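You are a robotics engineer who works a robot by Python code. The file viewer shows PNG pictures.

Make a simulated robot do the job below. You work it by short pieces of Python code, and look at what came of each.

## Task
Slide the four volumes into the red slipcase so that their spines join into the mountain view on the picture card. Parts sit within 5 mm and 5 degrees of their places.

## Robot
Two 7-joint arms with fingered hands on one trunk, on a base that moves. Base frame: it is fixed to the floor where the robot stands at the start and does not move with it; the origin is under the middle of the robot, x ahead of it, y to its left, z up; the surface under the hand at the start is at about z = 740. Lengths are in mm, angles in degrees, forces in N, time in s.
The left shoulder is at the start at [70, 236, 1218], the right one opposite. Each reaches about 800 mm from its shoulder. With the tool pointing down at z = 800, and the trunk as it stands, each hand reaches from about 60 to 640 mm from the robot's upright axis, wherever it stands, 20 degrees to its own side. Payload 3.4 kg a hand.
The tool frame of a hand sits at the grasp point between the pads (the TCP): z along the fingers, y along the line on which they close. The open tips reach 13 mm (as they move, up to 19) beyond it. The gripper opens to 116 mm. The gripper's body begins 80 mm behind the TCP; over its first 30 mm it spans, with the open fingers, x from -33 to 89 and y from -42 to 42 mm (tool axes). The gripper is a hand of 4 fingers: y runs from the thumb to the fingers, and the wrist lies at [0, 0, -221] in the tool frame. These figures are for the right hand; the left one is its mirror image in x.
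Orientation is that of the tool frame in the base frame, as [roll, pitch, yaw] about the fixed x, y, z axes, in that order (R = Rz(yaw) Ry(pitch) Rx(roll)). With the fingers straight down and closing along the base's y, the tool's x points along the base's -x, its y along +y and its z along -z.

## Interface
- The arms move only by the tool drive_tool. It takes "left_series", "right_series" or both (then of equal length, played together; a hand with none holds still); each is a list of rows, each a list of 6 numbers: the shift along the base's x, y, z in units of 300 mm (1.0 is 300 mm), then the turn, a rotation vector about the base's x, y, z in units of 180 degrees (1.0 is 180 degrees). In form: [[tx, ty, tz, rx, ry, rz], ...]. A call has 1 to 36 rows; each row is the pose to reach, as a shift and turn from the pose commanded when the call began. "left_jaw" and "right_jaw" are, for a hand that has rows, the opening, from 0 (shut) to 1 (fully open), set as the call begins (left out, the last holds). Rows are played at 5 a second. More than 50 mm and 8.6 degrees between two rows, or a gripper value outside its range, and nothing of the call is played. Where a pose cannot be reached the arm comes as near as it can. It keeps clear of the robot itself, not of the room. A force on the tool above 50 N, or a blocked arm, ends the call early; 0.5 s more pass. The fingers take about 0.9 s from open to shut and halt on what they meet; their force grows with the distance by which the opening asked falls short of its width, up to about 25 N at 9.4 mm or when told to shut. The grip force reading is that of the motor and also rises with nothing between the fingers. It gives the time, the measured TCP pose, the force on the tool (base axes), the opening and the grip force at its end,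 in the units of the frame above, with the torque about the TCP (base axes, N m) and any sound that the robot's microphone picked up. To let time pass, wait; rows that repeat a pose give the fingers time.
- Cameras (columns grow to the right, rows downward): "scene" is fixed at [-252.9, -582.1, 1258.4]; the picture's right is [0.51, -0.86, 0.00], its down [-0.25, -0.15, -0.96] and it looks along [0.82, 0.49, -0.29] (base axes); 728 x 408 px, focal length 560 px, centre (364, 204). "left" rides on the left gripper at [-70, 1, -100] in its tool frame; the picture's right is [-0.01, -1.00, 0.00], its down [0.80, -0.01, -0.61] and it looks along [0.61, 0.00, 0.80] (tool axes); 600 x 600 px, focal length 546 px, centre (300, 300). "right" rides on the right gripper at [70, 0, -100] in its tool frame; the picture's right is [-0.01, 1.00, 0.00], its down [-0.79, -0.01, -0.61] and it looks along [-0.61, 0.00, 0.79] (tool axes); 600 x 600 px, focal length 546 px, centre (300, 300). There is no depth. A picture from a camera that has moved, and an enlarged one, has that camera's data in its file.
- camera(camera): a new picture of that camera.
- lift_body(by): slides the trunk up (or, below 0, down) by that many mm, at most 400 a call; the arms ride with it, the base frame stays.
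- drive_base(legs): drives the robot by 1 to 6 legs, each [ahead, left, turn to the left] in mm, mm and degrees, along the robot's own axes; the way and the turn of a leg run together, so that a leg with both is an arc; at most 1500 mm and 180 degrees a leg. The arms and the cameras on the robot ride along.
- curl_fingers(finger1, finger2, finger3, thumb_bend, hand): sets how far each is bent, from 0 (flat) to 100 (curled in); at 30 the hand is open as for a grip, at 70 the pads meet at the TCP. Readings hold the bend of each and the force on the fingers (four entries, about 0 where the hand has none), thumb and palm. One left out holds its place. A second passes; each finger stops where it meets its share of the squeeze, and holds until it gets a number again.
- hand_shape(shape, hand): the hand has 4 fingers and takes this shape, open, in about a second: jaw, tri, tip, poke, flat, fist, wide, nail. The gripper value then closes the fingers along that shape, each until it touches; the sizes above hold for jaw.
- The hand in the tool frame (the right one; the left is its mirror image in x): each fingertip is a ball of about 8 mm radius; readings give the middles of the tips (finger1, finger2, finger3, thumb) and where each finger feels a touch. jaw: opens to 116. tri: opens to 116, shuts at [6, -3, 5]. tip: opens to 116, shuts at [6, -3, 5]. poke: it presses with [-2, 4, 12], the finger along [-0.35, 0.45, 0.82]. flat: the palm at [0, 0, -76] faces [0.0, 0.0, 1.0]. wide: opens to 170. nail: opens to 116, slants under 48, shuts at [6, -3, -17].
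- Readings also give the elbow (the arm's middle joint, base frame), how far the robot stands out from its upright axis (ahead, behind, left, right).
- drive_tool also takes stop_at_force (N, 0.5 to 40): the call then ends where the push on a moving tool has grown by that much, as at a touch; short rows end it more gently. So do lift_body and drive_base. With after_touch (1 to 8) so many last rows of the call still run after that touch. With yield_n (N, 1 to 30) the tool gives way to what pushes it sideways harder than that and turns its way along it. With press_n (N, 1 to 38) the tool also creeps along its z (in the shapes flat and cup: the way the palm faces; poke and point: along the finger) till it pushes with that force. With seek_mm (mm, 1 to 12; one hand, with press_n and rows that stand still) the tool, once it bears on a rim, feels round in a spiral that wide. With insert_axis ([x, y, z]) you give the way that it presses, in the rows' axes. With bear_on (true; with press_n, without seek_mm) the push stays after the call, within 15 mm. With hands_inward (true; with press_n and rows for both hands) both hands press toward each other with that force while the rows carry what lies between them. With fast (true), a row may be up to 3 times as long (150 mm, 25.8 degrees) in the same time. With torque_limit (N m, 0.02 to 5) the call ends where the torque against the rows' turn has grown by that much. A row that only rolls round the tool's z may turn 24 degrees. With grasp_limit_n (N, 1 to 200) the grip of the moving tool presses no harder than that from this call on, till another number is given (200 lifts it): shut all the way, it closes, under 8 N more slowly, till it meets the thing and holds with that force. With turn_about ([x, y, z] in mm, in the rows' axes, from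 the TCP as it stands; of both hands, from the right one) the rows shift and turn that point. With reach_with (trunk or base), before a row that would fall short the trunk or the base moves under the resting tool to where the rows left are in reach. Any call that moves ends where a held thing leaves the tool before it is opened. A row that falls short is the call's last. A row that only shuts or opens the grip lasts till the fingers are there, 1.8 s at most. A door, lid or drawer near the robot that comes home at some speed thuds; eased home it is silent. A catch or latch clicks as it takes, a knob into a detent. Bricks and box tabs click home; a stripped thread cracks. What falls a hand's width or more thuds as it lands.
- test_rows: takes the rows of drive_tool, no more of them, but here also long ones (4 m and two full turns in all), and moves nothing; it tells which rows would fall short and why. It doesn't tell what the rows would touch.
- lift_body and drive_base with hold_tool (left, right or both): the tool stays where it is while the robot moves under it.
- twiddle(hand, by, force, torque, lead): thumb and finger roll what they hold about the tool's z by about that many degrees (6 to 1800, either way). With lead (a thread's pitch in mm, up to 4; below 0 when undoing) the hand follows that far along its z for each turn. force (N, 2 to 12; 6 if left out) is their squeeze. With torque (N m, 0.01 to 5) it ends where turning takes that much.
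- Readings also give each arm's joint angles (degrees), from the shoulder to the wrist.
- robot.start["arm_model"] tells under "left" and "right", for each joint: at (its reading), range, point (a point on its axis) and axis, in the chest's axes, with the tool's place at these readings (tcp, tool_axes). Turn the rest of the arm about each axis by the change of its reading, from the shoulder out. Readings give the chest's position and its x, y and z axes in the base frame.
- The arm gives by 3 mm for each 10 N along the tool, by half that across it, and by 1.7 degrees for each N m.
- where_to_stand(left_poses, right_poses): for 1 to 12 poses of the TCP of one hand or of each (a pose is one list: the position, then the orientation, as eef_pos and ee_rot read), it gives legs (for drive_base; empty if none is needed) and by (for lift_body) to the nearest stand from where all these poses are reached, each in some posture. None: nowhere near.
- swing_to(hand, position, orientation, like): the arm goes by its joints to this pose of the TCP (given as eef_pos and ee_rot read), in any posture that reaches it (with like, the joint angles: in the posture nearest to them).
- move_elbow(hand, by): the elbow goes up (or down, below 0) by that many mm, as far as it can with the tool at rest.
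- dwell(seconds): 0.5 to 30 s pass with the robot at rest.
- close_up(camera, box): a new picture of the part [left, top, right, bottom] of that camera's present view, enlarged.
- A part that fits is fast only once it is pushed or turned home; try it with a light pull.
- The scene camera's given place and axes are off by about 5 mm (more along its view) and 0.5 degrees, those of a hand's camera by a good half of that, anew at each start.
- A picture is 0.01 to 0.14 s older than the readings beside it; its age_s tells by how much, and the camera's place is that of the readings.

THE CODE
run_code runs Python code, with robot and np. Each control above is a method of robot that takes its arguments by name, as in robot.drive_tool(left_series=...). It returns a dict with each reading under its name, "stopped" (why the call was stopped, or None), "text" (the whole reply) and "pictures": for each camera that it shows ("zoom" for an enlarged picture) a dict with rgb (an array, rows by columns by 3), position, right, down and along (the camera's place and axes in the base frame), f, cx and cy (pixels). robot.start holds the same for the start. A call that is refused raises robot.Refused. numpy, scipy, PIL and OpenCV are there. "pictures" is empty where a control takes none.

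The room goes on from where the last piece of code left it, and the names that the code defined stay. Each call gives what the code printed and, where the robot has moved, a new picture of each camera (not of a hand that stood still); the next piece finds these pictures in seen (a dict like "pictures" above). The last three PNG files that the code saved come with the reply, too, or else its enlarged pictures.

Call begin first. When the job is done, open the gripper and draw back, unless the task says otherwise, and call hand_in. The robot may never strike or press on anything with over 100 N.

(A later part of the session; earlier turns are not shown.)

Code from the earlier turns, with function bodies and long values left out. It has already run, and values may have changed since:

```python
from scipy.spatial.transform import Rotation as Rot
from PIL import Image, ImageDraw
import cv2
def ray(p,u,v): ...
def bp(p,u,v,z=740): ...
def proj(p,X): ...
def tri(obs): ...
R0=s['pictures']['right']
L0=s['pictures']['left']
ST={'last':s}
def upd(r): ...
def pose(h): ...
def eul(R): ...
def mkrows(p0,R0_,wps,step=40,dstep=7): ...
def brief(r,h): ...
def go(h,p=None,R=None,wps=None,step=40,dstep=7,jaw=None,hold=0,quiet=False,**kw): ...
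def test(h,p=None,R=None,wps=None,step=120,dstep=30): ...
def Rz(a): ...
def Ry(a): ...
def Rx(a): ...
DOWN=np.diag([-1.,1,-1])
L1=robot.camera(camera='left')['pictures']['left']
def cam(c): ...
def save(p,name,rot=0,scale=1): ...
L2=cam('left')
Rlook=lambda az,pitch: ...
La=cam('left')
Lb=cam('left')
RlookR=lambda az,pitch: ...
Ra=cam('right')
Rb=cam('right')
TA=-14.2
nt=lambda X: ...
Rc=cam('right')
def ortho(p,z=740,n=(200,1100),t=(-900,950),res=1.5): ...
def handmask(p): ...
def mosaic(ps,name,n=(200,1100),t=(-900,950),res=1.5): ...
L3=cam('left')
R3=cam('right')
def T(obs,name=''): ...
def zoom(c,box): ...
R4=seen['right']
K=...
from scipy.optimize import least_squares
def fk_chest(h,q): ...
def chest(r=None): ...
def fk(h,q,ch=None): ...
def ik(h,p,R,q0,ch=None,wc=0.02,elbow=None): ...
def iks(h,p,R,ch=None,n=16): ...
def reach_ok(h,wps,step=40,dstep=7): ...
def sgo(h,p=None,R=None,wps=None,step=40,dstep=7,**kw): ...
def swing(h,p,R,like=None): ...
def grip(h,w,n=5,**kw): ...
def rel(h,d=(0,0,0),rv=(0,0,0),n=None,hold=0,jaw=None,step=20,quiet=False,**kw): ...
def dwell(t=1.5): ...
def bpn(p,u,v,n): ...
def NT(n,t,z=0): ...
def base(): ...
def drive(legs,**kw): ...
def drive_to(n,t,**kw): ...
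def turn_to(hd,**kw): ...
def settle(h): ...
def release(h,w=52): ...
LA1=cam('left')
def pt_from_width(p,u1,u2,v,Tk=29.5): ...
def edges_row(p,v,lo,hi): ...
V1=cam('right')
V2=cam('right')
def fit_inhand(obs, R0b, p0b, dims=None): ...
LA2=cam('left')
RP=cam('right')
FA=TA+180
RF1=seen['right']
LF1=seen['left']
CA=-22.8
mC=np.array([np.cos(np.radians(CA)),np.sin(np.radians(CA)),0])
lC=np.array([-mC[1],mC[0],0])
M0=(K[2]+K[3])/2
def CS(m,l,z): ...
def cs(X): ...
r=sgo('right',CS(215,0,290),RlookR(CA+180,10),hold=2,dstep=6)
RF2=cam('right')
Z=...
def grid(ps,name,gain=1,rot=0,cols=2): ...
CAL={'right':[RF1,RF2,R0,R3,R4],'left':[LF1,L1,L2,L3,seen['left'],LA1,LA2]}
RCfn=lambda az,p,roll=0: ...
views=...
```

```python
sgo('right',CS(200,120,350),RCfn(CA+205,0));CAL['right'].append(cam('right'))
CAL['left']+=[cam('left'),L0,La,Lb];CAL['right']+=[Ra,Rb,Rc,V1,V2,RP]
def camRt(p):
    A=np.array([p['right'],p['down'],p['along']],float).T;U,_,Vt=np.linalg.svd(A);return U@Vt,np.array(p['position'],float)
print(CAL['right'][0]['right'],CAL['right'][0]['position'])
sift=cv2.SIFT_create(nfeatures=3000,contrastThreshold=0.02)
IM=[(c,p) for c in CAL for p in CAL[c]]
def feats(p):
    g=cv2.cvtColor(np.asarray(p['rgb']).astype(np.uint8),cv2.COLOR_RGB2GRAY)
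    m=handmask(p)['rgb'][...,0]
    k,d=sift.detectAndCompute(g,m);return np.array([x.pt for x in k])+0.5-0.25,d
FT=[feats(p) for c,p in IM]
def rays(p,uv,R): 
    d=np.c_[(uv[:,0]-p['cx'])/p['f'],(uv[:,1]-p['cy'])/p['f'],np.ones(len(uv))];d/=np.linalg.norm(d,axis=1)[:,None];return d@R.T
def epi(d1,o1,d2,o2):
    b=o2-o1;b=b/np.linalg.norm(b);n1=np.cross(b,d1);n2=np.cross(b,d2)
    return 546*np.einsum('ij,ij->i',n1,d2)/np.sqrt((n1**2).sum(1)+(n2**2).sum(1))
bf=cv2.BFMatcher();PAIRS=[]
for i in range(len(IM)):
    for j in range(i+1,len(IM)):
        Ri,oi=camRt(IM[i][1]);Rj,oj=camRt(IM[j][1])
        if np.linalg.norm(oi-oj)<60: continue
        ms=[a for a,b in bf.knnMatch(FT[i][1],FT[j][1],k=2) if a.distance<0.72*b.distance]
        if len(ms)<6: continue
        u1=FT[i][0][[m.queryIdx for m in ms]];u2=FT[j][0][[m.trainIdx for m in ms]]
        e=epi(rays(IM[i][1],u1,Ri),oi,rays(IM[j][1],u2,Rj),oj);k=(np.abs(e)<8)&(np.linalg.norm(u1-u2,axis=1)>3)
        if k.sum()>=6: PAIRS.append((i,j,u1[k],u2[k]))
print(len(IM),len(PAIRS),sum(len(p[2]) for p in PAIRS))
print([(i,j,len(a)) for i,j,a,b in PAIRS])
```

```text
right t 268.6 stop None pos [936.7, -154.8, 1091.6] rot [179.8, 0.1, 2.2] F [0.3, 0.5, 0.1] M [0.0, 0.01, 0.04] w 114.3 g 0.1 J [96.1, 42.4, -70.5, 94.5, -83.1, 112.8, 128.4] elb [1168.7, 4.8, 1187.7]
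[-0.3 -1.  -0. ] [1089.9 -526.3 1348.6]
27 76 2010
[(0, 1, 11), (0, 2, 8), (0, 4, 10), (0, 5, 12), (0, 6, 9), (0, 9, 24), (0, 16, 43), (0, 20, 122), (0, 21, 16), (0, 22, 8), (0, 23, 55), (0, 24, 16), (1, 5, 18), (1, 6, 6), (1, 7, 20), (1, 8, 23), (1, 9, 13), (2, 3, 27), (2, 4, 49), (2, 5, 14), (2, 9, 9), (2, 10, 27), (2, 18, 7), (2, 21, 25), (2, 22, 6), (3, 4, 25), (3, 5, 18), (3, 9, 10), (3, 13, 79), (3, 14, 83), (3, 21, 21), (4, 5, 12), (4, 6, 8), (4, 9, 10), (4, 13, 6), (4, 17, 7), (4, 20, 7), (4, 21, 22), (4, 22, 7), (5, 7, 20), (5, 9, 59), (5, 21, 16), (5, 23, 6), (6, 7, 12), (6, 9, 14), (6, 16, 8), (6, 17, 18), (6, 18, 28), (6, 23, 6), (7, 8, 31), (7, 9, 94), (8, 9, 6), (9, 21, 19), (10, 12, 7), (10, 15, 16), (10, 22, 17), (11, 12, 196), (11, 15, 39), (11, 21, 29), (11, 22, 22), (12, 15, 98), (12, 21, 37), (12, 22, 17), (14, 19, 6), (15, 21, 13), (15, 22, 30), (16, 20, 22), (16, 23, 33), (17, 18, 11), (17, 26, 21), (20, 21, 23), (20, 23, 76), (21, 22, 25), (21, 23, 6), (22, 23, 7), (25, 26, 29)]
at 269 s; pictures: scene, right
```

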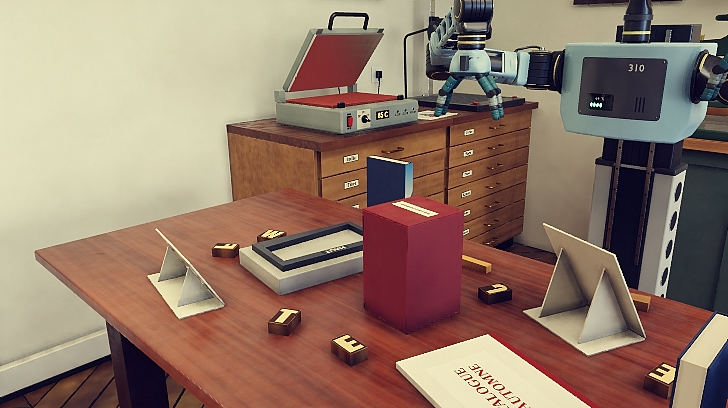

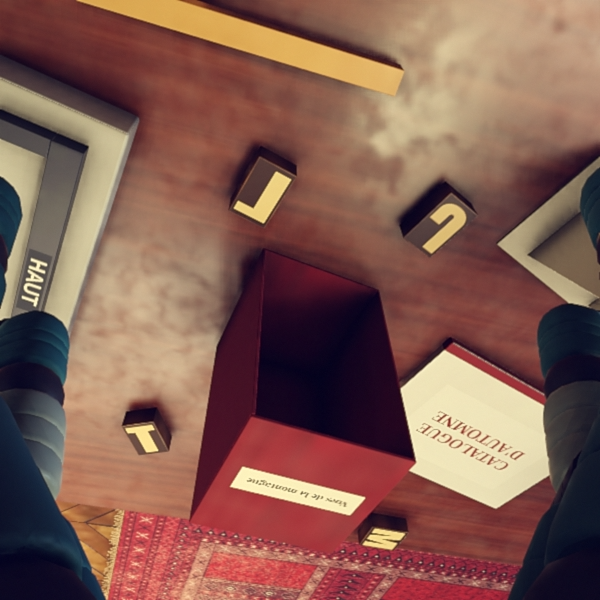

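```python
NI=len(IM)
def campose(x,i):
    c,p=IM[i];R,o=BASE[i];k=0 if c=='right' else 6
    dl=x[k:k+6];nz=x[14+6*i:20+6*i]
    Rn=R@Rot.from_rotvec(np.radians(dl[3:]+nz[3:])).as_matrix()
    return Rn,o+R@(dl[:3]+nz[:3])
BASE=[camRt(p) for c,p in IM]
def resid(x):
    cp=[campose(x,i) for i in range(NI)];e=[]
    for i,j,u1,u2 in PAIRS:
        ps=[]
        for k in(i,j):
            p=IM[k][1];ps.append(dict(cx=p['cx'],cy=p['cy'],f=p['f']*(1+x[12 if IM[k][0]=='right' else 13]/100)))
        r=epi(rays(ps[0],u1,cp[i][0]),cp[i][1],rays(ps[1],u2,cp[j][0]),cp[j][1])/0.4
        e.append(np.sign(r)*np.sqrt(np.log1p(r*r/2)*2)*min(1,np.sqrt(40/len(r))))
    e.append(x[:12]/np.array([3,3,3,.4,.4,.4]*2));e.append(x[12:14]/0.3)
    e.append(x[14:]/np.tile([.7,.7,.7,.1,.1,.1],NI))
    return np.concatenate(e)
import time;t0=time.time()
o=least_squares(resid,np.zeros(14+6*NI),max_nfev=25)
XC=o.x;cov=np.linalg.inv(o.jac.T@o.jac)
np.set_printoptions(precision=2)
print(time.time()-t0,o.cost,'right',XC[:6],np.sqrt(np.diag(cov))[:6],'\nleft',XC[6:12],np.sqrt(np.diag(cov))[6:12],'f',XC[12:14],np.sqrt(np.diag(cov))[12:14])
print(XC[14:].reshape(-1,6).std(0))
cp=[campose(XC,i) for i in range(NI)]
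ee=np.concatenate([epi(rays(IM[i][1],u1,cp[i][0]),cp[i][1],rays(IM[j][1],u2,cp[j][0]),cp[j][1]) for i,j,u1,u2 in PAIRS]);print(np.median(np.abs(ee)))
```

```text
45.75302290916443 967.2306589736318 right [-1.16 -2.73  1.92 -0.26  0.34  0.51] [0.39 0.82 0.94 0.06 0.05 0.04] 
left [-1.9   0.96 -3.22 -0.26 -0.19  0.07] [0.61 0.81 1.05 0.07 0.06 0.06] f [-0.03  0.01] [0.12 0.13]
[0.45 0.58 0.28 0.06 0.08 0.06]
0.17380765980216267
at 269 s; pictures: none, as the robot has not moved
```

```python
DL={'right':XC[:6].copy(),'left':XC[6:12].copy()}
def corr(p,c,nz=np.zeros(6)):
    R,o=camRt(p);dl=DL[c]+nz;Rn=R@Rot.from_rotvec(np.radians(dl[3:])).as_matrix()
    q=dict(p);q.update(position=o+R@dl[:3],right=Rn[:,0],down=Rn[:,1],along=Rn[:,2]);return q
IMC=[corr(p,c,XC[14+6*i:20+6*i]) for i,(c,p) in enumerate(IM)]
def cc(c): return corr(cam(c),c)
def zc(c,box): return corr(zoom(c,box),c)
def projs(p,X):
    d=np.asarray(X,float)-np.array(p['position']);a=d@np.array(p['along'])
    return np.stack([p['cx']+p['f']*(d@np.array(p['right']))/a,p['cy']+p['f']*(d@np.array(p['down']))/a],-1)
from scipy.ndimage import map_coordinates,gaussian_filter1d
def box_edges(c,R,dims,campos,only=None):
    h=np.array(dims)/2;loc=R.T@(np.array(campos)-c);out=[]
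    for ax in range(3):
        a,b=[k for k in range(3) if k!=ax]
        for sa in(-1,1):
            for sb in(-1,1):
                va=sa*loc[a]>h[a];vb=sb*loc[b]>h[b]
                if va or vb:
                    key=[0,0,0];key[a]=sa;key[b]=sb
                    out.append((tuple(key),va and vb))
    return out
def edge_pts(c,R,dims,key,ts):
    h=np.array(dims)/2;ax=key.index(0);P=np.tile(np.array(key)*h,(len(ts),1));P[:,ax]=ts*h[ax];return c+P@R.T
def find_edge(p,uv,nrm,srch,thr=4):
    if 'lin' not in p: p['lin']=(np.asarray(p['rgb']).astype(float)/255)**0.8*255
    img=p['lin'];ss=np.arange(-srch,srch+.01,.25);tg=np.stack([-nrm[:,1],nrm[:,0]],1)
    prof=0
    for k in(-1.5,0,1.5):
        P=uv[:,None,:]+ss[None,:,None]*nrm[:,None,:]+k*tg[:,None,:]-0.5
        prof=prof+np.stack([map_coordinates(img[...,ch],[P[...,1],P[...,0]],order=1,mode='nearest') for ch in range(3)],-1)/3
    g=np.linalg.norm(gaussian_filter1d(prof,2.5,axis=1,order=1),axis=-1)*4
    k=g.argmax(1);H,W=img.shape[:2]
    ok=(g.max(1)>thr)&(k>1)&(k<len(ss)-2)&(uv[:,0]>3)&(uv[:,0]<W-3)&(uv[:,1]>3)&(uv[:,1]<H-3)
    return uv+ss[k][:,None]*nrm,ok
def fit_box(views,model,x0,srchs=(6,3,2),prior=None,keyok=None,mask=None,ns=24,verbose=True,sil_only=False):
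    x=np.array(x0,float);ts=np.linspace(-.92,.92,ns)
    for srch in srchs:
        M=[]
        for vi,p in enumerate(views):
            c,R,dims=model(x,vi)
            for key,inner in box_edges(c,R,dims,p['position']):
                if sil_only and inner: continue
                if keyok and not keyok(vi,key): continue
                X=edge_pts(c,R,dims,key,ts)
                if ((X-p['position'])@p['along']).min()<20: continue
                uv=projs(p,X);d=uv[-1]-uv[0]
                if np.linalg.norm(d)<8: continue
                nrm=np.tile(np.array([-d[1],d[0]])/np.linalg.norm(d),(ns,1))
                q,ok=find_edge(p,uv,nrm,srch*max(1,p['f']/546/1.5))
                if mask: ok&=mask(p,uv)
                if ok.sum()>=3: M.append((vi,key,ts[ok],q[ok],nrm[ok]))
        def f(x):
            e=[];mc={}
            for vi,key,t,q,nrm in M:
                if vi not in mc: mc[vi]=model(x,vi)
                c,R,dims=mc[vi];e.append(((projs(views[vi],edge_pts(c,R,dims,key,t))-q)*nrm).sum(1)*min(1,546*1.5/views[vi]['f']))
            if prior is not None: e.append(prior(x))
            return np.concatenate(e)
        o=least_squares(f,x,loss='cauchy',f_scale=0.5);x=o.x
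    if verbose: print('fit',x,'n',len(o.fun),'med',np.median(np.abs(o.fun)).round(2))
    return x
HM=handmask(R0)['rgb'][...,0]
def openmask(p,uv):
    k=546.2/p['f'];u=(uv[:,0]-p['cx'])*k+300;v=(uv[:,1]-p['cy'])*k+300
    return HM[np.clip(v,0,599).astype(int),np.clip(u,0,599).astype(int)]>0
def overlay(p,boxes,name=None,gain=1.4,scale=1):
    im=Image.fromarray(((np.asarray(p['rgb'])/255.)**(1/gain)*255).astype(np.uint8))
    if scale!=1: im=im.resize((int(im.width*scale),int(im.height*scale)),Image.LANCZOS)
    d=ImageDraw.Draw(im)
    for c,R,dims in boxes:
        for key,inner in box_edges(c,R,dims,p['position']):
            X=edge_pts(c,R,dims,key,np.linspace(-1,1,41));X=X[(X-p['position'])@p['along']>10]
            for u,v in projs(p,X)*scale-.5: d.ellipse([u-.6,v-.6,u+.6,v+.6],fill=(0,255,0))
    if name: im.save(name)
    return im
def case_model(x,vi=0):
    m,l,a,D,W,z0,z1=x;R=Rz(CA+a);return CS(m,l,0)+R@np.array([-D/2,0,(z0+z1)/2]),R,(D,W,z1-z0)
cv=[IMC[i] for i in (0,1,2,4,5,6,7,8,9,13)]
xc=fit_box(cv,case_model,[-2,0,0,139,127.5,0,207],srchs=(8,4,2.5,2),mask=openmask)
ims=[overlay(p,[case_model(xc)]) for p in (cv[1],cv[4],cv[5],cv[7])]
o=Image.new('RGB',(1200,1200));[o.paste(m,(600*(i%2),600*(i//2))) for i,m in enumerate(ims)];o.save('a.png')
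```

```text
fit [ -1.67  -2.63   0.36 139.38 127.     3.44 208.86] n 1651 med 0.48
at 269 s; pictures: a.png
```

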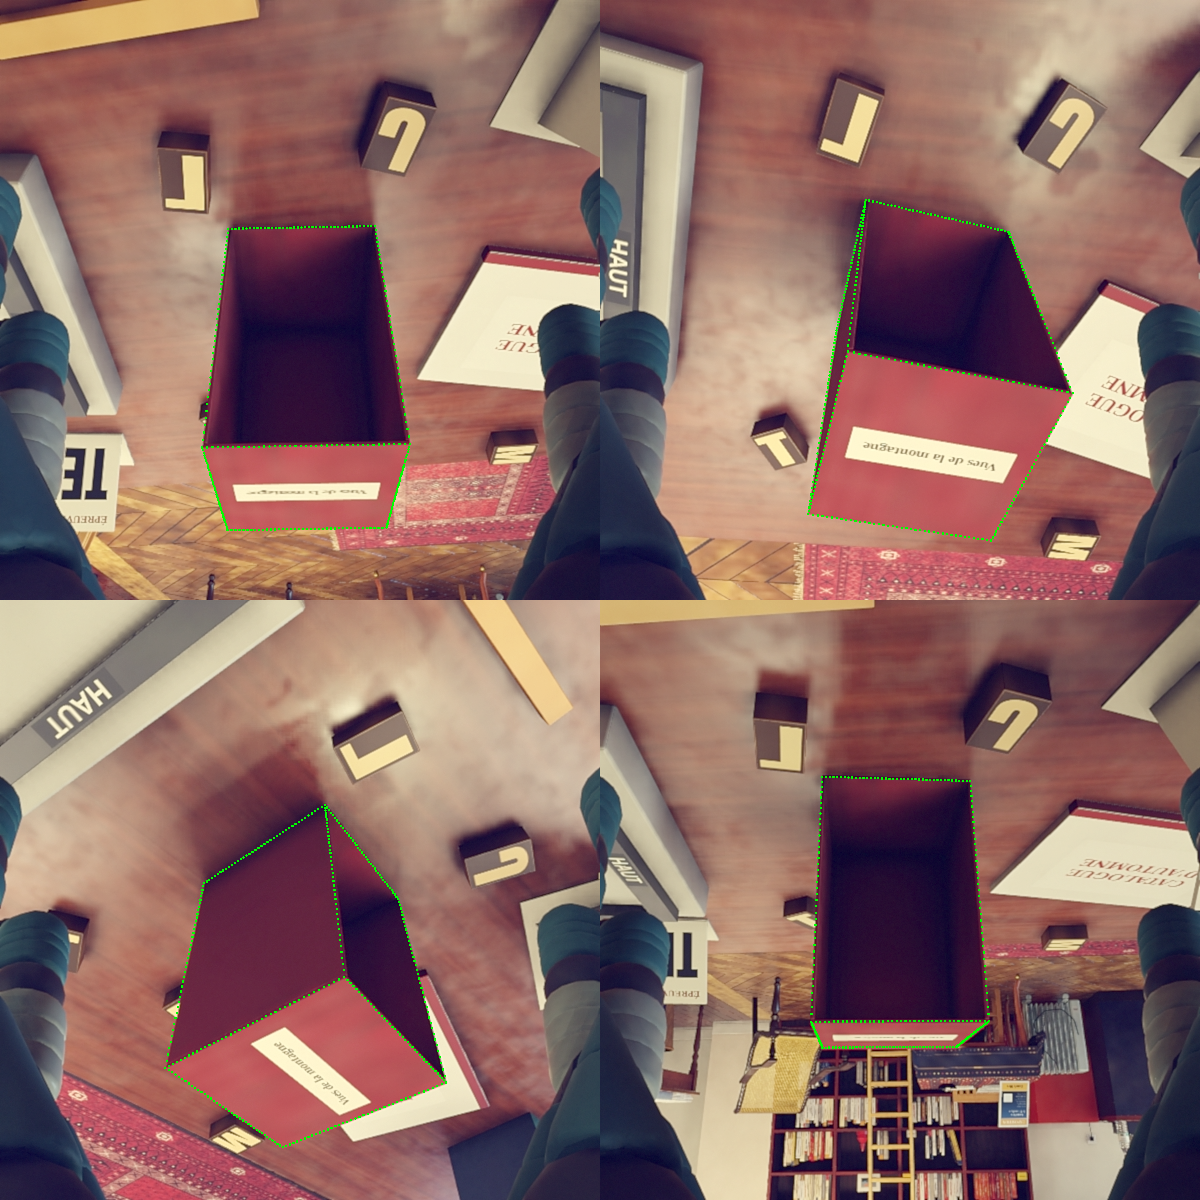

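```python
def book_model(x,vi=0):
    X,Y,a,W,Tk,z0,z1=x;return np.array([X,Y,740+(z0+z1)/2]),Rz(a),(W,Tk,z1-z0)
print('A orig');xa=fit_box([IMC[i] for i in(3,13,17)],book_model,[323.5,141,-104,137,29.5,0,198],srchs=(5,3,2),mask=openmask,sil_only=True)
print('B orig');xb=fit_box([IMC[i] for i in(3,13,17)],book_model,[335,-118,81.3,137,29.5,0,198],srchs=(5,3,2),mask=openmask,sil_only=True)
print('C orig');xc_=fit_box([IMC[i] for i in(2,3,12)],book_model,[528,-98,76,137,29.5,0,198],srchs=(5,3,2),mask=openmask,sil_only=True)
ims=[overlay(IMC[3],[book_model(xa),book_model(xb),book_model(xc_)]),overlay(IMC[13],[book_model(xa),book_model(xb)])]
o=Image.new('RGB',(1200,600));[o.paste(m,(600*i,0)) for i,m in enumerate(ims)];o.save('a.png')
print([ (i,c) for i,(c,p) in enumerate(IM)])
```

```text
A orig
fit [ 324.8   193.81 -104.39  153.64   32.41  -48.06  164.37] n 119 med 0.03
B orig
fit [ 335.38 -124.42   80.75  134.11   27.13    8.03  201.67] n 165 med 0.09
C orig
fit [ 523.51 -102.41   75.17  136.58   27.76    3.1   198.14] n 224 med 0.21
[(0, 'right'), (1, 'right'), (2, 'right'), (3, 'right'), (4, 'right'), (5, 'right'), (6, 'right'), (7, 'right'), (8, 'right'), (9, 'right'), (10, 'right'), (11, 'right'), (12, 'right'), (13, 'right'), (14, 'right'), (15, 'right'), (16, 'left'), (17, 'left'), (18, 'left'), (19, 'left'), (20, 'left'), (21, 'left'), (22, 'left'), (23, 'left'), (24, 'left'), (25, 'left'), (26, 'left')]
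at 269 s; pictures: a.png
```

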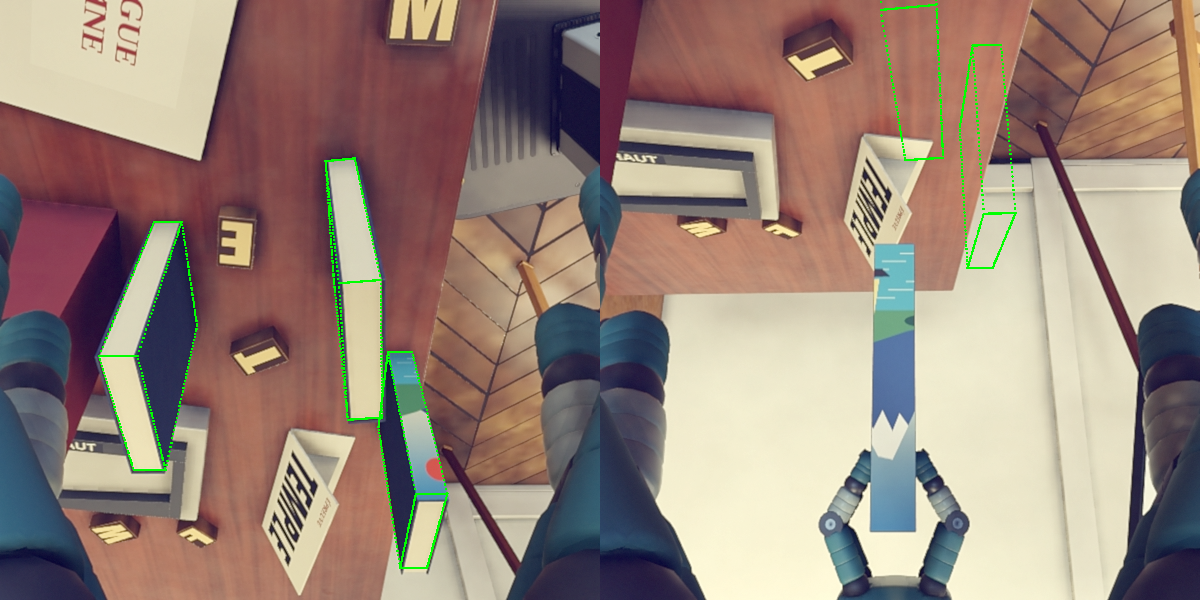

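```python
def find_edge_signed(p,uv,nrm,srch,thr=3):
    # nrm points outward; covers are dark blue: red rises going outward
    if 'lin' not in p: p['lin']=(np.asarray(p['rgb']).astype(float)/255)**0.8*255
    img=p['lin'];ss=np.arange(-srch,srch+.01,.25);tg=np.stack([-nrm[:,1],nrm[:,0]],1);prof=0
    for k in(-1.5,0,1.5):
        P=uv[:,None,:]+ss[None,:,None]*nrm[:,None,:]+k*tg[:,None,:]-0.5
        prof=prof+map_coordinates(img[...,0],[P[...,1],P[...,0]],order=1,mode='nearest')/3
    g=gaussian_filter1d(prof,2.5,axis=1,order=1)*4;k=g.argmax(1);H,W=img.shape[:2]
    ok=(g.max(1)>thr)&(k>1)&(k<len(ss)-2)&(uv[:,0]>3)&(uv[:,0]<W-3)&(uv[:,1]>3)&(uv[:,1]<H-3)
    return uv+ss[k][:,None]*nrm,ok
def fit_book(views,model,x0,srchs=(6,3,2),prior=None,keyok=None,mask=openmask,ns=24):
    x=np.array(x0,float);ts=np.linspace(-.92,.92,ns)
    for srch in srchs:
        M=[]
        for vi,p in enumerate(views):
            c,R,dims=model(x,vi);uc=projs(p,c)
            for key,inner in box_edges(c,R,dims,p['position']):
                if inner or (keyok and not keyok(vi,key)): continue
                X=edge_pts(c,R,dims,key,ts)
                if ((X-p['position'])@p['along']).min()<15: continue
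                uv=projs(p,X);d=uv[-1]-uv[0]
                if np.linalg.norm(d)<8: continue
                n_=np.array([-d[1],d[0]])/np.linalg.norm(d)
                if n_@(uv.mean(0)-uc)<0:n_=-n_
                nrm=np.tile(n_,(ns,1))
                q,ok=find_edge_signed(p,uv,nrm,srch*max(1,p['f']/546/1.5))
                if mask: ok&=mask(p,uv)
                if ok.sum()>=3: M.append((vi,key,ts[ok],q[ok],nrm[ok]))
        def f(x):
            e=[];mc={}
            for vi,key,t,q,nrm in M:
                if vi not in mc: mc[vi]=model(x,vi)
                c,R,dims=mc[vi];e.append(((projs(views[vi],edge_pts(c,R,dims,key,t))-q)*nrm).sum(1)*min(1,546*1.5/views[vi]['f']))
            if prior is not None: e.append(prior(x))
            return np.concatenate(e)
        o=least_squares(f,x,loss='cauchy',f_scale=0.7);x=o.x
    print('fit',x,'n',len(o.fun),'med',np.median(np.abs(o.fun)).round(2))
    return x
xa=fit_book([IMC[i] for i in(3,19,23+1)],book_model,[323.5,141,-104,137,29.5,2,199],srchs=(5,3,2))
xb=fit_book([IMC[i] for i in(3,19)],book_model,[335,-118,81.3,137,29.5,2,199],srchs=(5,3,2))
xc_=fit_book([IMC[i] for i in(2,3,18)],book_model,[528,-98,76,137,29.5,2,199],srchs=(5,3,2))
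ims=[overlay(IMC[3],[book_model(xa),book_model(xb),book_model(xc_)]),overlay(IMC[19],[book_model(xa),book_model(xb)])]
o=Image.new('RGB',(1200,600));[o.paste(m,(600*i,0)) for i,m in enumerate(ims)];o.save('a.png')
G=lambda az,tau: RlookR(az,90-tau)
def chest_at(n,t,hd=FA,z=1160): return NT(n,t,z)+Rz(hd)@np.array([2.5,0,0]),Rz(hd)
print('D grasp');iks('left',NT(965,315,845),G(TA+90,20),chest_at(1400,200))
print('insert start');iks('left',CS(115,0,105),G(CA+180,20),chest_at(1400,50))
print('insert end');iks('left',CS(10,0,85),G(CA+180,20),chest_at(1400,50));
```

```text
fit [ 319.75  137.8  -103.91  139.68   31.44   -0.11  193.06] n 342 med 0.46
fit [ 332.01 -126.95   80.31  102.83   32.44  -27.66  220.46] n 212 med 0.44
fit [ 524.86 -102.18   75.11  140.24   28.86    0.05  199.59] n 321 med 0.3
D grasp
[ 27.  18. -50.  87.  92. -49.  22.] margin 41 elbow [1129.78 -387.13  931.75]
[  80.   22. -121.   87.   27.   23.  135.] margin 26 elbow [1012.94 -374.88 1099.05]
[  86.   17. -131.   87. -133.  -27.  -58.] margin 16 elbow [1008.18 -355.25 1124.19]
[  30.   19.  -54.   87.  -84.   47. -158.] margin 14 elbow [1120.21 -392.72  939.08]
insert start
[ -2.   5. -27. 106. -28. -37. 123.] margin 28 elbow [1226.95 -515.69  885.89]
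[  76.   31. -120.  107.  -14.  -69. -154.] margin 18 elbow [ 985.71 -567.19 1087.09]
[ 10.  23. -45. 106. 150.  47. -32.] margin 14 elbow [1156.64 -574.99  908.41]
insert end
[ 18.  -0. -27.  77. -27. -30. 128.] margin 23 elbow [1139.77 -466.82  908.95]
[  75.   19. -118.   77.  -10.  -51. -151.] margin 21 elbow [ 981.9  -508.54 1076.79]
[ 27.  12. -46.  77. 152.  36. -29.] margin 12 elbow [1095.75 -508.33  928.56]
at 269 s; pictures: a.png
```

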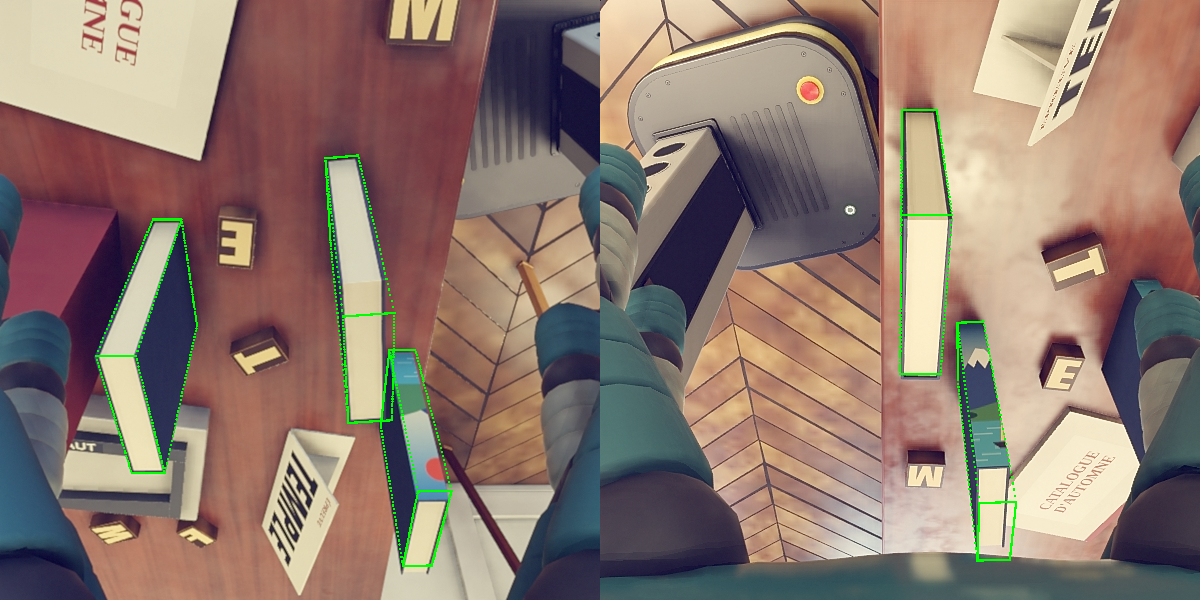

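```python
np.set_printoptions(precision=1)
# adopt the fitted slipcase frame
M0=CS(xc[0],xc[1],0);CA=CA+xc[2];mC=np.array([np.cos(np.radians(CA)),np.sin(np.radians(CA)),0]);lC=np.array([-mC[1],mC[0],0]);print(M0,CA)
drive_to(1420,200)
print(nt(pose('left')[0]),nt(pose('right')[0]))
sgo('right',NT(1080,520,1130),RlookR(FA+55,0),hold=2)
RD1=cc('right')
sgo('left',NT(1040,60,1130),Rlook(FA-20,0),hold=2)
o=iks('left',NT(965,170,960),G(TA+90,35))
```

```text
[ 702.2 -188.8  740. ] -22.435481158023688
drive stop None [1427.6 -154.3  166.1] nt [1422.  201.    0.] out [525.0, 263.0, 559.0, 474.0] FL [0.5, 0.3, -0.2] FR [0.6, 0.7, 0.5]
[1075. -112. 1151.] [ 941.  387. 1091.]
right t 273.9 stop None pos [1176.4, 240.5, 1129.2] rot [-179.9, 0.0, 40.8] F [0.1, 0.3, -0.2] M [-0.01, -0.01, 0.01] w 114.3 g 0.0 J [129.8, 79.7, -94.0, 120.7, -64.3, 115.8, 82.3] elb [1414.0, 361.2, 1205.7]
left t 276.4 stop None pos [1021.8, -198.3, 1131.4] rot [179.8, -0.2, 145.9] F [-0.2, 0.3, -0.6] M [0.02, 0.01, 0.02] w 115.5 g 0.1 J [140.9, 41.5, -111.2, 110.1, -50.8, 91.8, 131.6] elb [1121.5, -488.1, 1323.9]
[ 45.  43. -47. 106. 100. -65.  43.] margin 38 elbow [1101.1 -492.8 1019.8]
[  49.   45.  -52.  106.  -77.   62. -138.] margin 34 elbow [1096.8 -498.7 1032.4]
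[ 123.   35. -145.  106.   14.   33.  163.] margin 2 elbow [1065.8 -456.4 1264.8]
[ 124.   33. -147.  106. -162.  -33.  -20.] margin 0 elbow [1066.5 -451.  1270.6]
[ -56.  147.   32.  106. -161.  -33.  -21.] margin 0 elbow [1066.7 -449.4 1272.2]
at 276 s; pictures: scene, right, left
```

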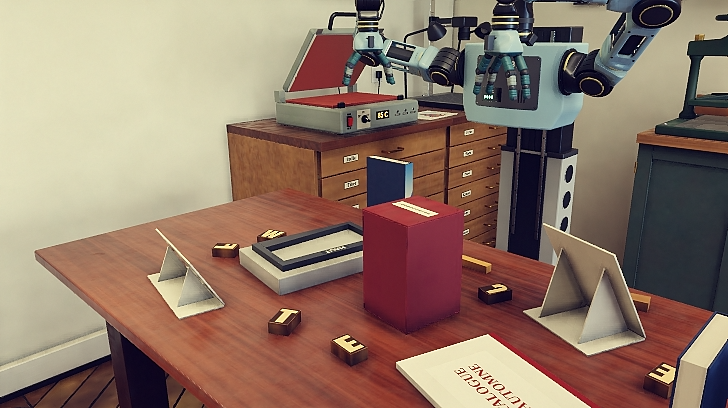

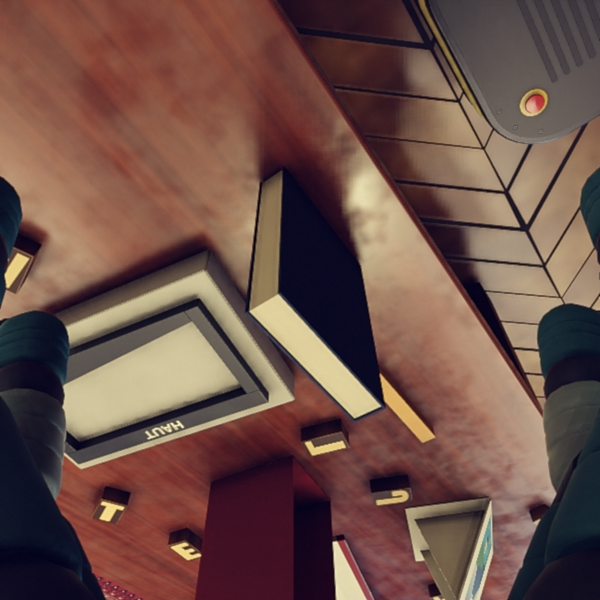

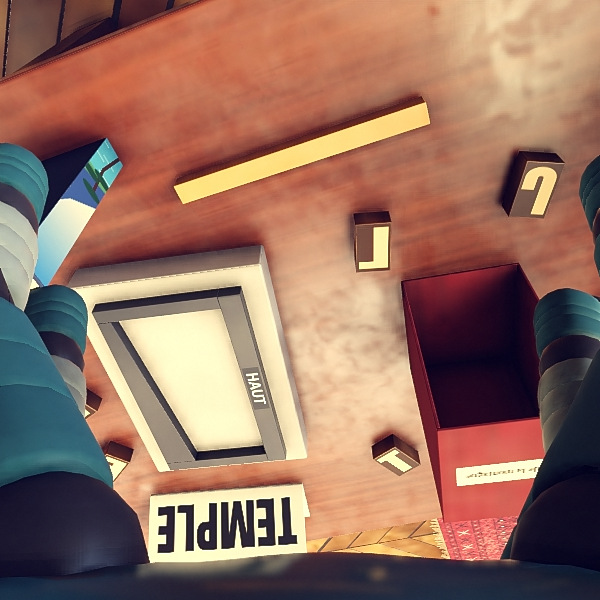

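```python
LD1=corr(seen['left'],'left');LbC=IMC[26] if IM[26][1] is Lb else corr(Lb,'left')
def fit_corners(obs,x0,free=(0,1,2,3,4,5,6),quiet=False):
    x0=np.array(x0,float);free=list(free)
    def f(y):
        x=x0.copy();x[free]=y;c,R,d=book_model(x)
        return np.concatenate([(projs(p,c+R@(np.array(sg)*np.array(d)/2))-[u,v])*min(1,800/p['f']) for p,sg,u,v in obs])
    o=least_squares(f,x0[free]);x=x0.copy();x[free]=o.x
    if not quiet: print('fit',x,'res',o.fun)
    return x
# book x toward the spine (-t), y = z cross x = +n
obsD=[(RD1,(-1,-1,1),247,313),(RD1,(-1,1,1),280,292),(RD1,(1,-1,1),354,421),(RD1,(1,1,1),386,407),(RD1,(-1,-1,-1),261,182),(RD1,(-1,1,-1),283,168),
(LD1,(1,1,-1),107,137),(LD1,(1,-1,-1),123,164),(LbC,(1,-1,-1),148,73),(LbC,(-1,-1,-1),243,91),(LbC,(1,1,1),133,201),(LbC,(-1,1,1),233,213)]
xD=fit_corners(obsD,[*NT(965,348)[:2],TA-90,137,29.5,1,199]);print(nt(np.r_[xD[:2],0]))
def links(h,q,ch=None):
    p,R,pts=fk(h,q,ch);return np.array([pts[1],pts[3],pts[5],p])
def simulate(h,wps,q0=None,n=8):
    # rough guess of the joint path
    q=np.array(q0 if q0 is not None else ST['last'][h+'_joint angles'],float);p0,R0_,_=fk(h,q)
    for p,R in wps:
        rv=Rot.from_matrix(R@R0_.T).as_rotvec()
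        for t in np.linspace(0,1,n+1)[1:]:
            q,e,mg=ik(h,p0+(p-p0)*t,Rot.from_rotvec(rv*t).as_matrix()@R0_,q)
        print(np.round(q),round(e,1),round(mg),'elbow',nt(links(h,q)[1]),'wrist',nt(links(h,q)[2]));p0,R0_=p,R
    return q
gD=lambda back,up=0: np.r_[xD[:2],842+up]+Rz(xD[2])@np.array([68.5-32+back,0,0])
for q0 in ([45,43,-47,106,100,-65,43],[110,33,-140,100,-155,-33,-30]):
    q,e,mg=ik('left',gD(110,200),G(xD[2]+180,35),np.array(q0,float));print(q,mg)
    simulate('left',[(gD(80,30),G(xD[2]+180,20)),(gD(0),G(xD[2]+180,20)),(gD(0,100),G(xD[2]+180,20)),(NT(960,200,950),G(CA+180-40,20)),(CS(140,0,150),G(CA+180,20))],q)
```

```text
fit [1027.7   93.1 -104.4  138.7   28.1    1.5  199.6] res [-0.6 -0.7 -0.1  0.7  1.5  0.9  0.1  1.1 -0.1  0.7  1.4 -1.4 -1.7  0.5
 -2.   0.5 -0.1 -1.2 -0.7 -1.  -1.  -2.9  0.2 -0.8]
[973. 342.   0.]
[ 58.3  41.1 -50.1 108.7 102.9 -67.1  54.8] 35.317273827962495
[ 24.  26. -38.  93.  97. -61.  20.] 0.0 49 elbow [1232. -142.  935.] wrist [972.  18. 948.]
[ 29.  17. -49.  84.  94. -52.  19.] 0.0 40 elbow [1208.  -96.  932.] wrist [973.  98. 918.]
[ 37.  22. -50.  97.  92. -53.  38.] 0.0 45 elbow [1180. -118.  960.] wrist [ 973.   98. 1018.]
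[  6.  27. -31. 130.  32. -47.  87.] 0.0 14 elbow [1305. -148.  912.] wrist [1099.   45. 1026.]
[ -8.  18.  -5. 119.  11. -39.  97.] 0.0 25 elbow [1363. -118.  896.] wrist [1072.  -61.  966.]
[ 137.6   29.4 -147.   108.7 -158.6  -36.1  -10.9] 2.842170943040401e-14
[  95.   30. -137.   93. -143.  -35.  -51.] 0.0 10 elbow [1106. -157. 1159.] wrist [972.  18. 948.]
[  87.   16. -132.   84. -136.  -30.  -55.] 0.0 15 elbow [1087.  -96. 1124.] wrist [973.  98. 918.]
[ 104.   20. -132.   97. -134.  -27.  -47.] 0.0 15 elbow [1093. -114. 1201.] wrist [ 973.   98. 1018.]
[   4.   25.  -30.  130. -147.   48.  -95.] 0.0 14 elbow [1310. -140.  907.] wrist [1099.   45. 1026.]
[  -9.    5.    2.  119. -163.   42. -101.] 0.0 1 elbow [1365.  -60.  884.] wrist [1072.  -61.  966.]
at 276 s; pictures: none, as the robot has not moved
```

```python
azD=xD[2]+180
q,e,mg=ik('left',gD(130,240),G(azD,30),np.array([58,41,-50,109,103,-67,55.]));print(q,mg)
swing('left',gD(130,240),G(azD,30),q)
print(reach_ok('left',[(gD(100,60),G(azD,20)),(gD(70,0),G(azD,20)),(gD(0),None)]))
```

```text
[ 55.6  42.2 -41.5 109.  107.6 -69.9  53.6] 34.98811293848041
left t 279.6 stop None pos [986.5, -69.4, 1081.7] rot [179.6, 60.1, -104.7] F [0.1, -0.3, 0.1] M [0.01, 0.0, -0.02] w 115.5 g 0.1 J [71.7, 51.7, -62.1, 109.9, 120.9, -57.8, 47.6] elb [1076.5, -518.1, 1115.3]
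True
at 280 s; pictures: scene, left
```

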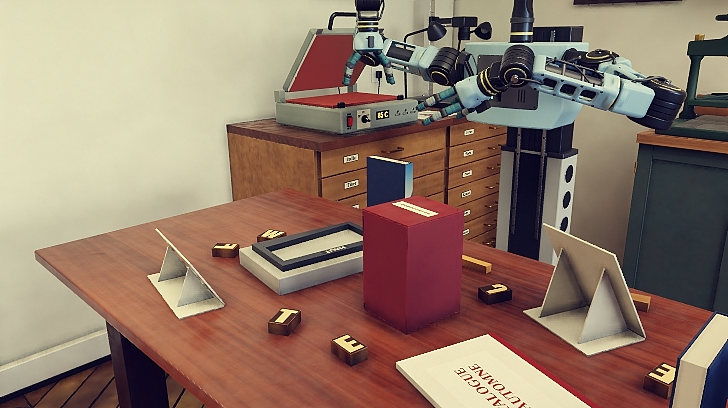

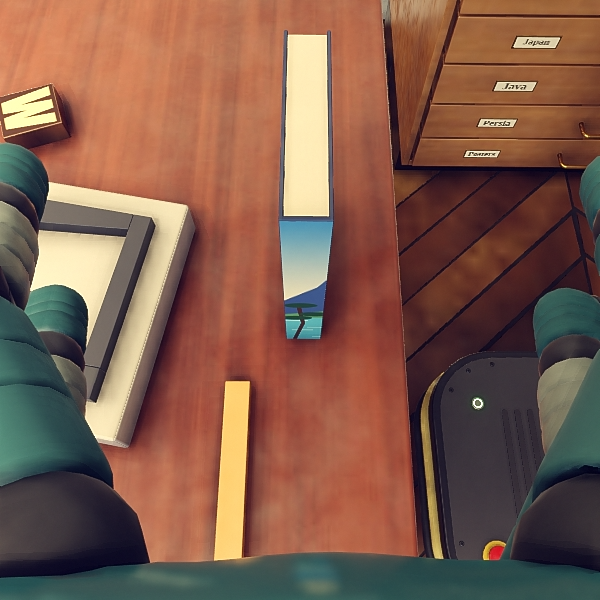

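```python
def corner_sheet(c,pts,name,half=20,gain=1.5,cols=4,pic=None):
    # enlarged crops (6x) round predicted points; ticks every 2 original px
    p=pic or cc(c);tiles=[];Zs=[]
    for X in pts:
        u,v=projs(p,X);u0=int(np.clip(round(u)-50,0,500));v0=int(np.clip(round(v)-50,0,500))
        z=zc(c,[u0,v0,u0+100,v0+100]);uu,vv=projs(z,X);Zs.append((z,uu,vv))
        im=Image.fromarray(((np.asarray(z['rgb'])/255.)**(1/gain)*255).astype(np.uint8));h=half*6
        a,b=int(round(uu))-h,int(round(vv))-h
        t=im.crop((a,b,a+2*h,b+2*h));d=ImageDraw.Draw(t)
        for k in range(-h,h,12):
            d.point([(h+k,h),(h,h+k)],fill=(0,255,0));d.point([(h+k,h+1),(h+1,h+k)],fill=(0,0,0))
        d.ellipse([h-2,h-2,h+2,h+2],outline=(0,255,0))
        tiles.append(t)
    w=tiles[0].width;rows=(len(tiles)+cols-1)//cols;o=Image.new('RGB',(w*min(cols,len(tiles)),w*rows))
    for i,m in enumerate(tiles):o.paste(m,(w*(i%cols),w*(i//cols)))
    o.save(name);return Zs
def bcorner(x,sg):
    c,R,d=book_model(x);return c+R@(np.array(sg)*np.array(d)/2)
LD2=cc('left')
z1=zc('left',[205,15,405,215+15]);z2=zc('left',[230,200,380,350])
save(z1,'a.png');save(z2,'b.png')
print(z1['f'],z2['f'])
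sgo('left',wps=[(gD(100,60),G(azD,20)),(gD(80,0),G(azD,20))],step=25,hold=2,jaw=56/116)
LD3=cc('left')
```

```text
1524.2 2184.6
left t 282.4 stop None pos [999.3, -20.1, 841.7] rot [-179.6, 69.9, -104.3] F [-0.1, -0.4, 0.0] M [0.0, 0.01, 0.0] w 55.8 g 0.1 J [40.3, 37.2, -66.3, 89.3, 123.2, -43.6, 7.0] elb [1115.4, -470.0, 985.8]
at 282 s; pictures: scene, left, a.png, b.png
```

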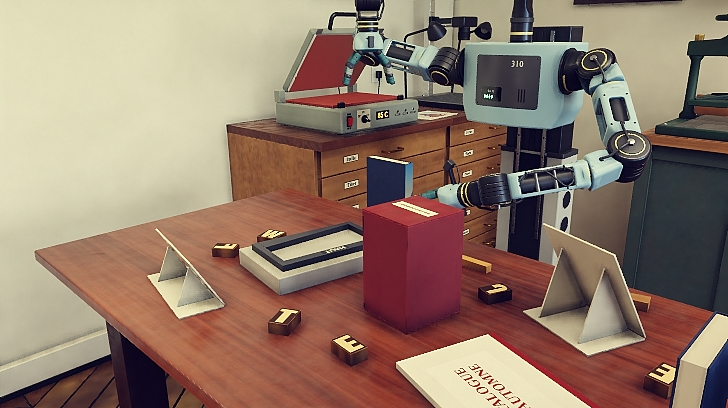

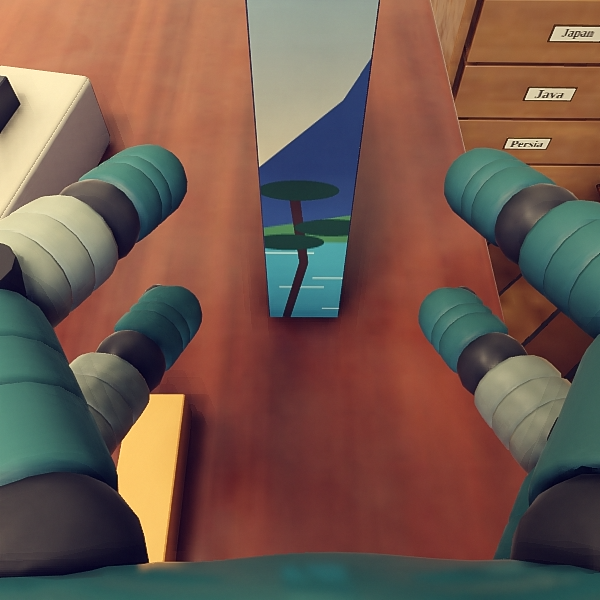

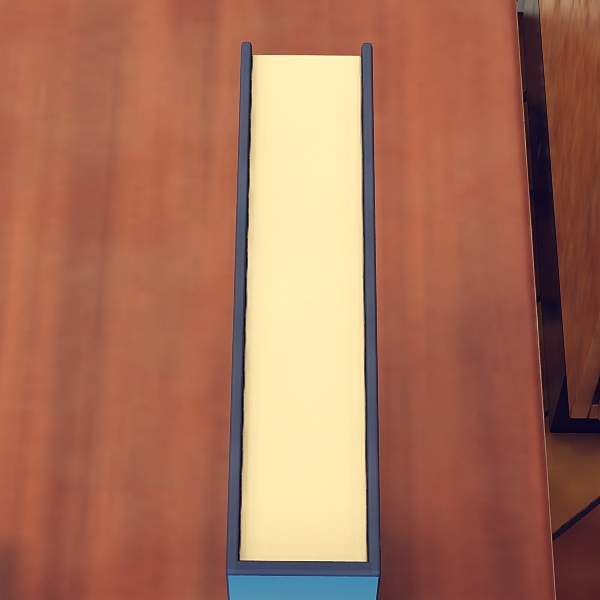

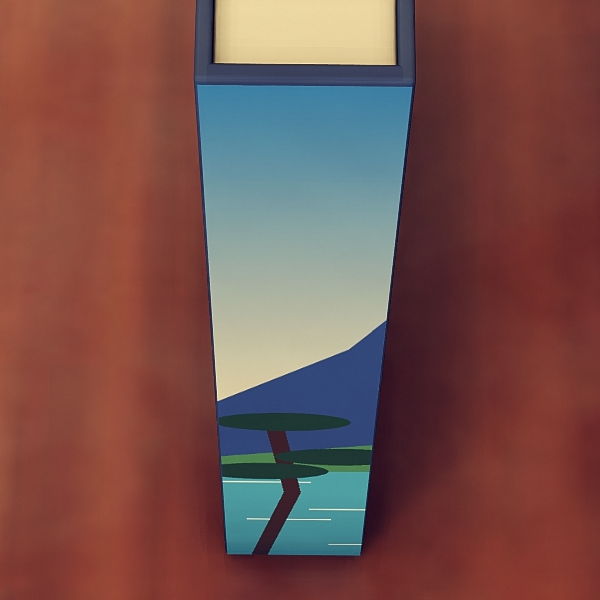

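```python
obsD2=[(z1,(-1,-1,1),241.5,42),(z1,(-1,1,1),373,43),(z1,(1,-1,1),226.5,572),(z1,(1,1,1),381,573),(z2,(1,-1,-1),226,555),(z2,(1,1,-1),362,556),(LD3,(1,-1,-1),269,317.5),(LD3,(1,1,-1),338.5,317.5)]
np.set_printoptions(precision=2)
xD=fit_corners(obsD2+obsD[:6],xD)
np.set_printoptions(precision=1)
azD=xD[2]+180
print(nt(np.r_[xD[:2],0]))
```

```text
fit [1027.86   92.77 -104.81  138.88   29.48    1.32  199.21] res [-0.93 -0.18 -1.86 -0.08 -1.73  0.18 -2.45  0.49 -0.87 -2.15 -1.17 -1.96
  3.7   0.43  2.73  0.97 -0.5  -1.04  1.9  -0.35  0.53  1.16  0.71  0.8
 -0.07  0.6   2.82 -2.07]
[974. 342.   0.]
at 282 s; pictures: none, as the robot has not moved
```

```python
BW,BT,BH=138.9,29.5,197.9;ZT=741.5
def gpose(x,back=0,up=0,depth=28): return np.r_[x[:2],ZT+100+up]+Rz(x[2])@np.array([BW/2-depth+back,0,0])
r=sgo('left',gpose(xD),G(azD,20),step=12,stop_at_force=4,hold=2)
assert not r['stopped']
grip('left',0)
PD=pose('left');LD4=cc('left')
rel('left',[0,0,40],step=8,hold=3)
```

```text
left t 285.9 stop None pos [1017.0, 53.6, 842.4] rot [-179.6, 69.8, -104.3] F [-0.1, 0.6, -0.6] M [-0.03, -0.02, 0.01] w 55.8 g 0.2 J [43.6, 26.0, -70.5, 84.5, 116.4, -38.1, 14.0] elb [1100.3, -416.9, 980.1]
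left t 288.5 stop None pos [1017.1, 54.0, 842.1] rot [-179.7, 69.7, -104.2] F [1.6, 1.1, 0.3] M [-0.02, 0.0, 0.0] w 25.7 g 24.9 J [43.6, 26.0, -70.6, 84.6, 116.3, -37.9, 14.2] elb [1100.3, -416.9, 980.1]
  fingers [23.7, 23.3, 23.0, 0.0, 24.3, 0.1] [[-19.1, 19.4, 5.1], [19.6, 19.8, 4.6], [19.5, -20.1, 4.7], [-20.5, -18.9, 4.1]]
left t 290.4 stop None pos [1016.5, 53.6, 881.4] rot [-179.3, 69.7, -103.8] F [0.2, -0.5, -5.1] M [-0.24, 0.07, 0.01] w 25.8 g 25.4 J [48.6, 29.0, -72.3, 90.7, 115.5, -36.6, 21.8] elb [1085.2, -426.5, 998.2]
at 290 s; pictures: scene, left
```

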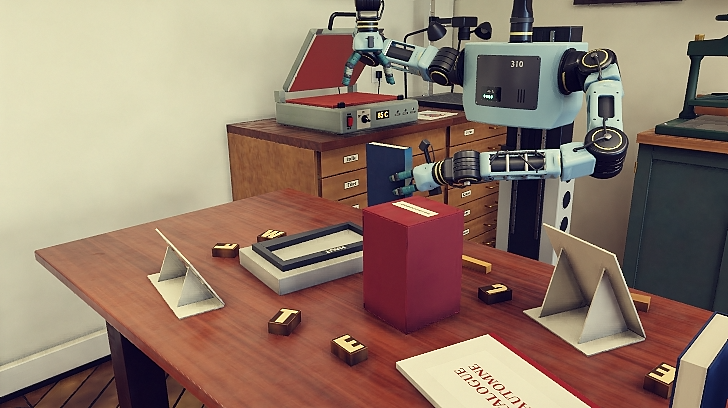

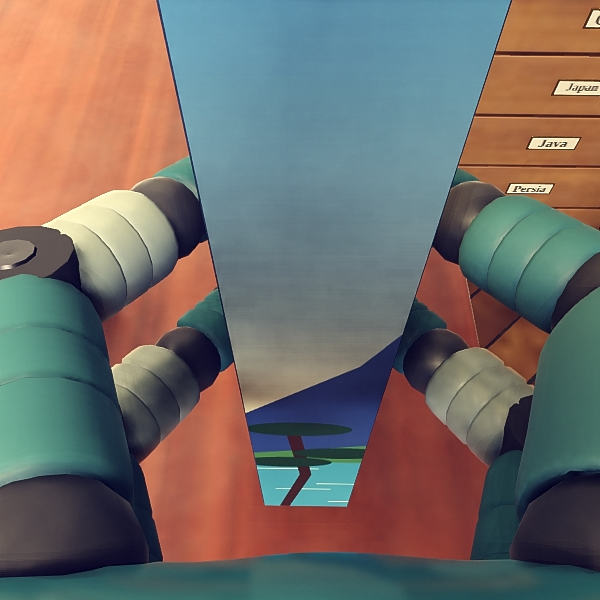

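```python
def foot_row(p,u=(275,340),v=(470,545)):
    a=np.asarray(p['rgb']).astype(float)[v[0]:v[1],u[0]:u[1]];g=(a[...,0]-a[...,2]).mean(1);d=np.diff(g);k=d.argmax()
    return v[0]+1+(np.arange(k-2,k+3)*d[k-2:k+3]).sum()/d[k-2:k+3].sum()
print(foot_row(LD4),foot_row(cam('left')));dwell(6);print(foot_row(cam('left')))
rel('left',[0,0,70],step=20)
drive_to(1420,70)
GI=lambda tau=20,a=0: G(CA+180+a,tau)
wp=[(NT(965,130,950),GI(20,-40)),(CS(190,0,200),GI())]
print(nt(pose('left')[0]),nt(pose('right')[0]));simulate('left',wp)
print(reach_ok('left',wp+[(CS(130,0,106),GI()),(CS(25,0,106),GI()),(CS(10,-45,80),GI())]))
```

```text
500.7960295834955 506.16939718546524
dwell L [-0.3, 0.1, -5.3] [-0.22, 0.07, -0.01] R [0.0, 0.1, -0.2] [0.0, -0.01, 0.05]
506.2728467448443
left t 297.7 stop None pos [1017.1, 53.6, 952.7] rot [-179.1, 69.7, -103.7] F [-0.3, -0.8, -5.9] M [-0.21, 0.08, -0.01] w 25.8 g 24.8 J [57.3, 32.3, -73.5, 98.8, 113.5, -36.0, 34.6] elb [1067.3, -432.5, 1030.4]
drive stop None [1392.6 -279.7  166.4] nt [1419.   70.    0.] out [504.0, 263.0, 428.0, 566.0] FL [-0.2, -0.3, -5.9] FR [-0.5, -0.3, 0.1]
[971. 170. 951.] [1079.  388. 1129.]
[ 11.  19. -42. 126.  19. -49.  95.] 0.0 18 elbow [1282. -240.  903.] wrist [1104.  -25. 1026.]
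[ -7.  12. -27. 132. -19. -55. 115.] 0.0 12 elbow [1358. -210.  888.] wrist [1121.  -68. 1016.]
True
at 299 s; pictures: scene, right, left
```

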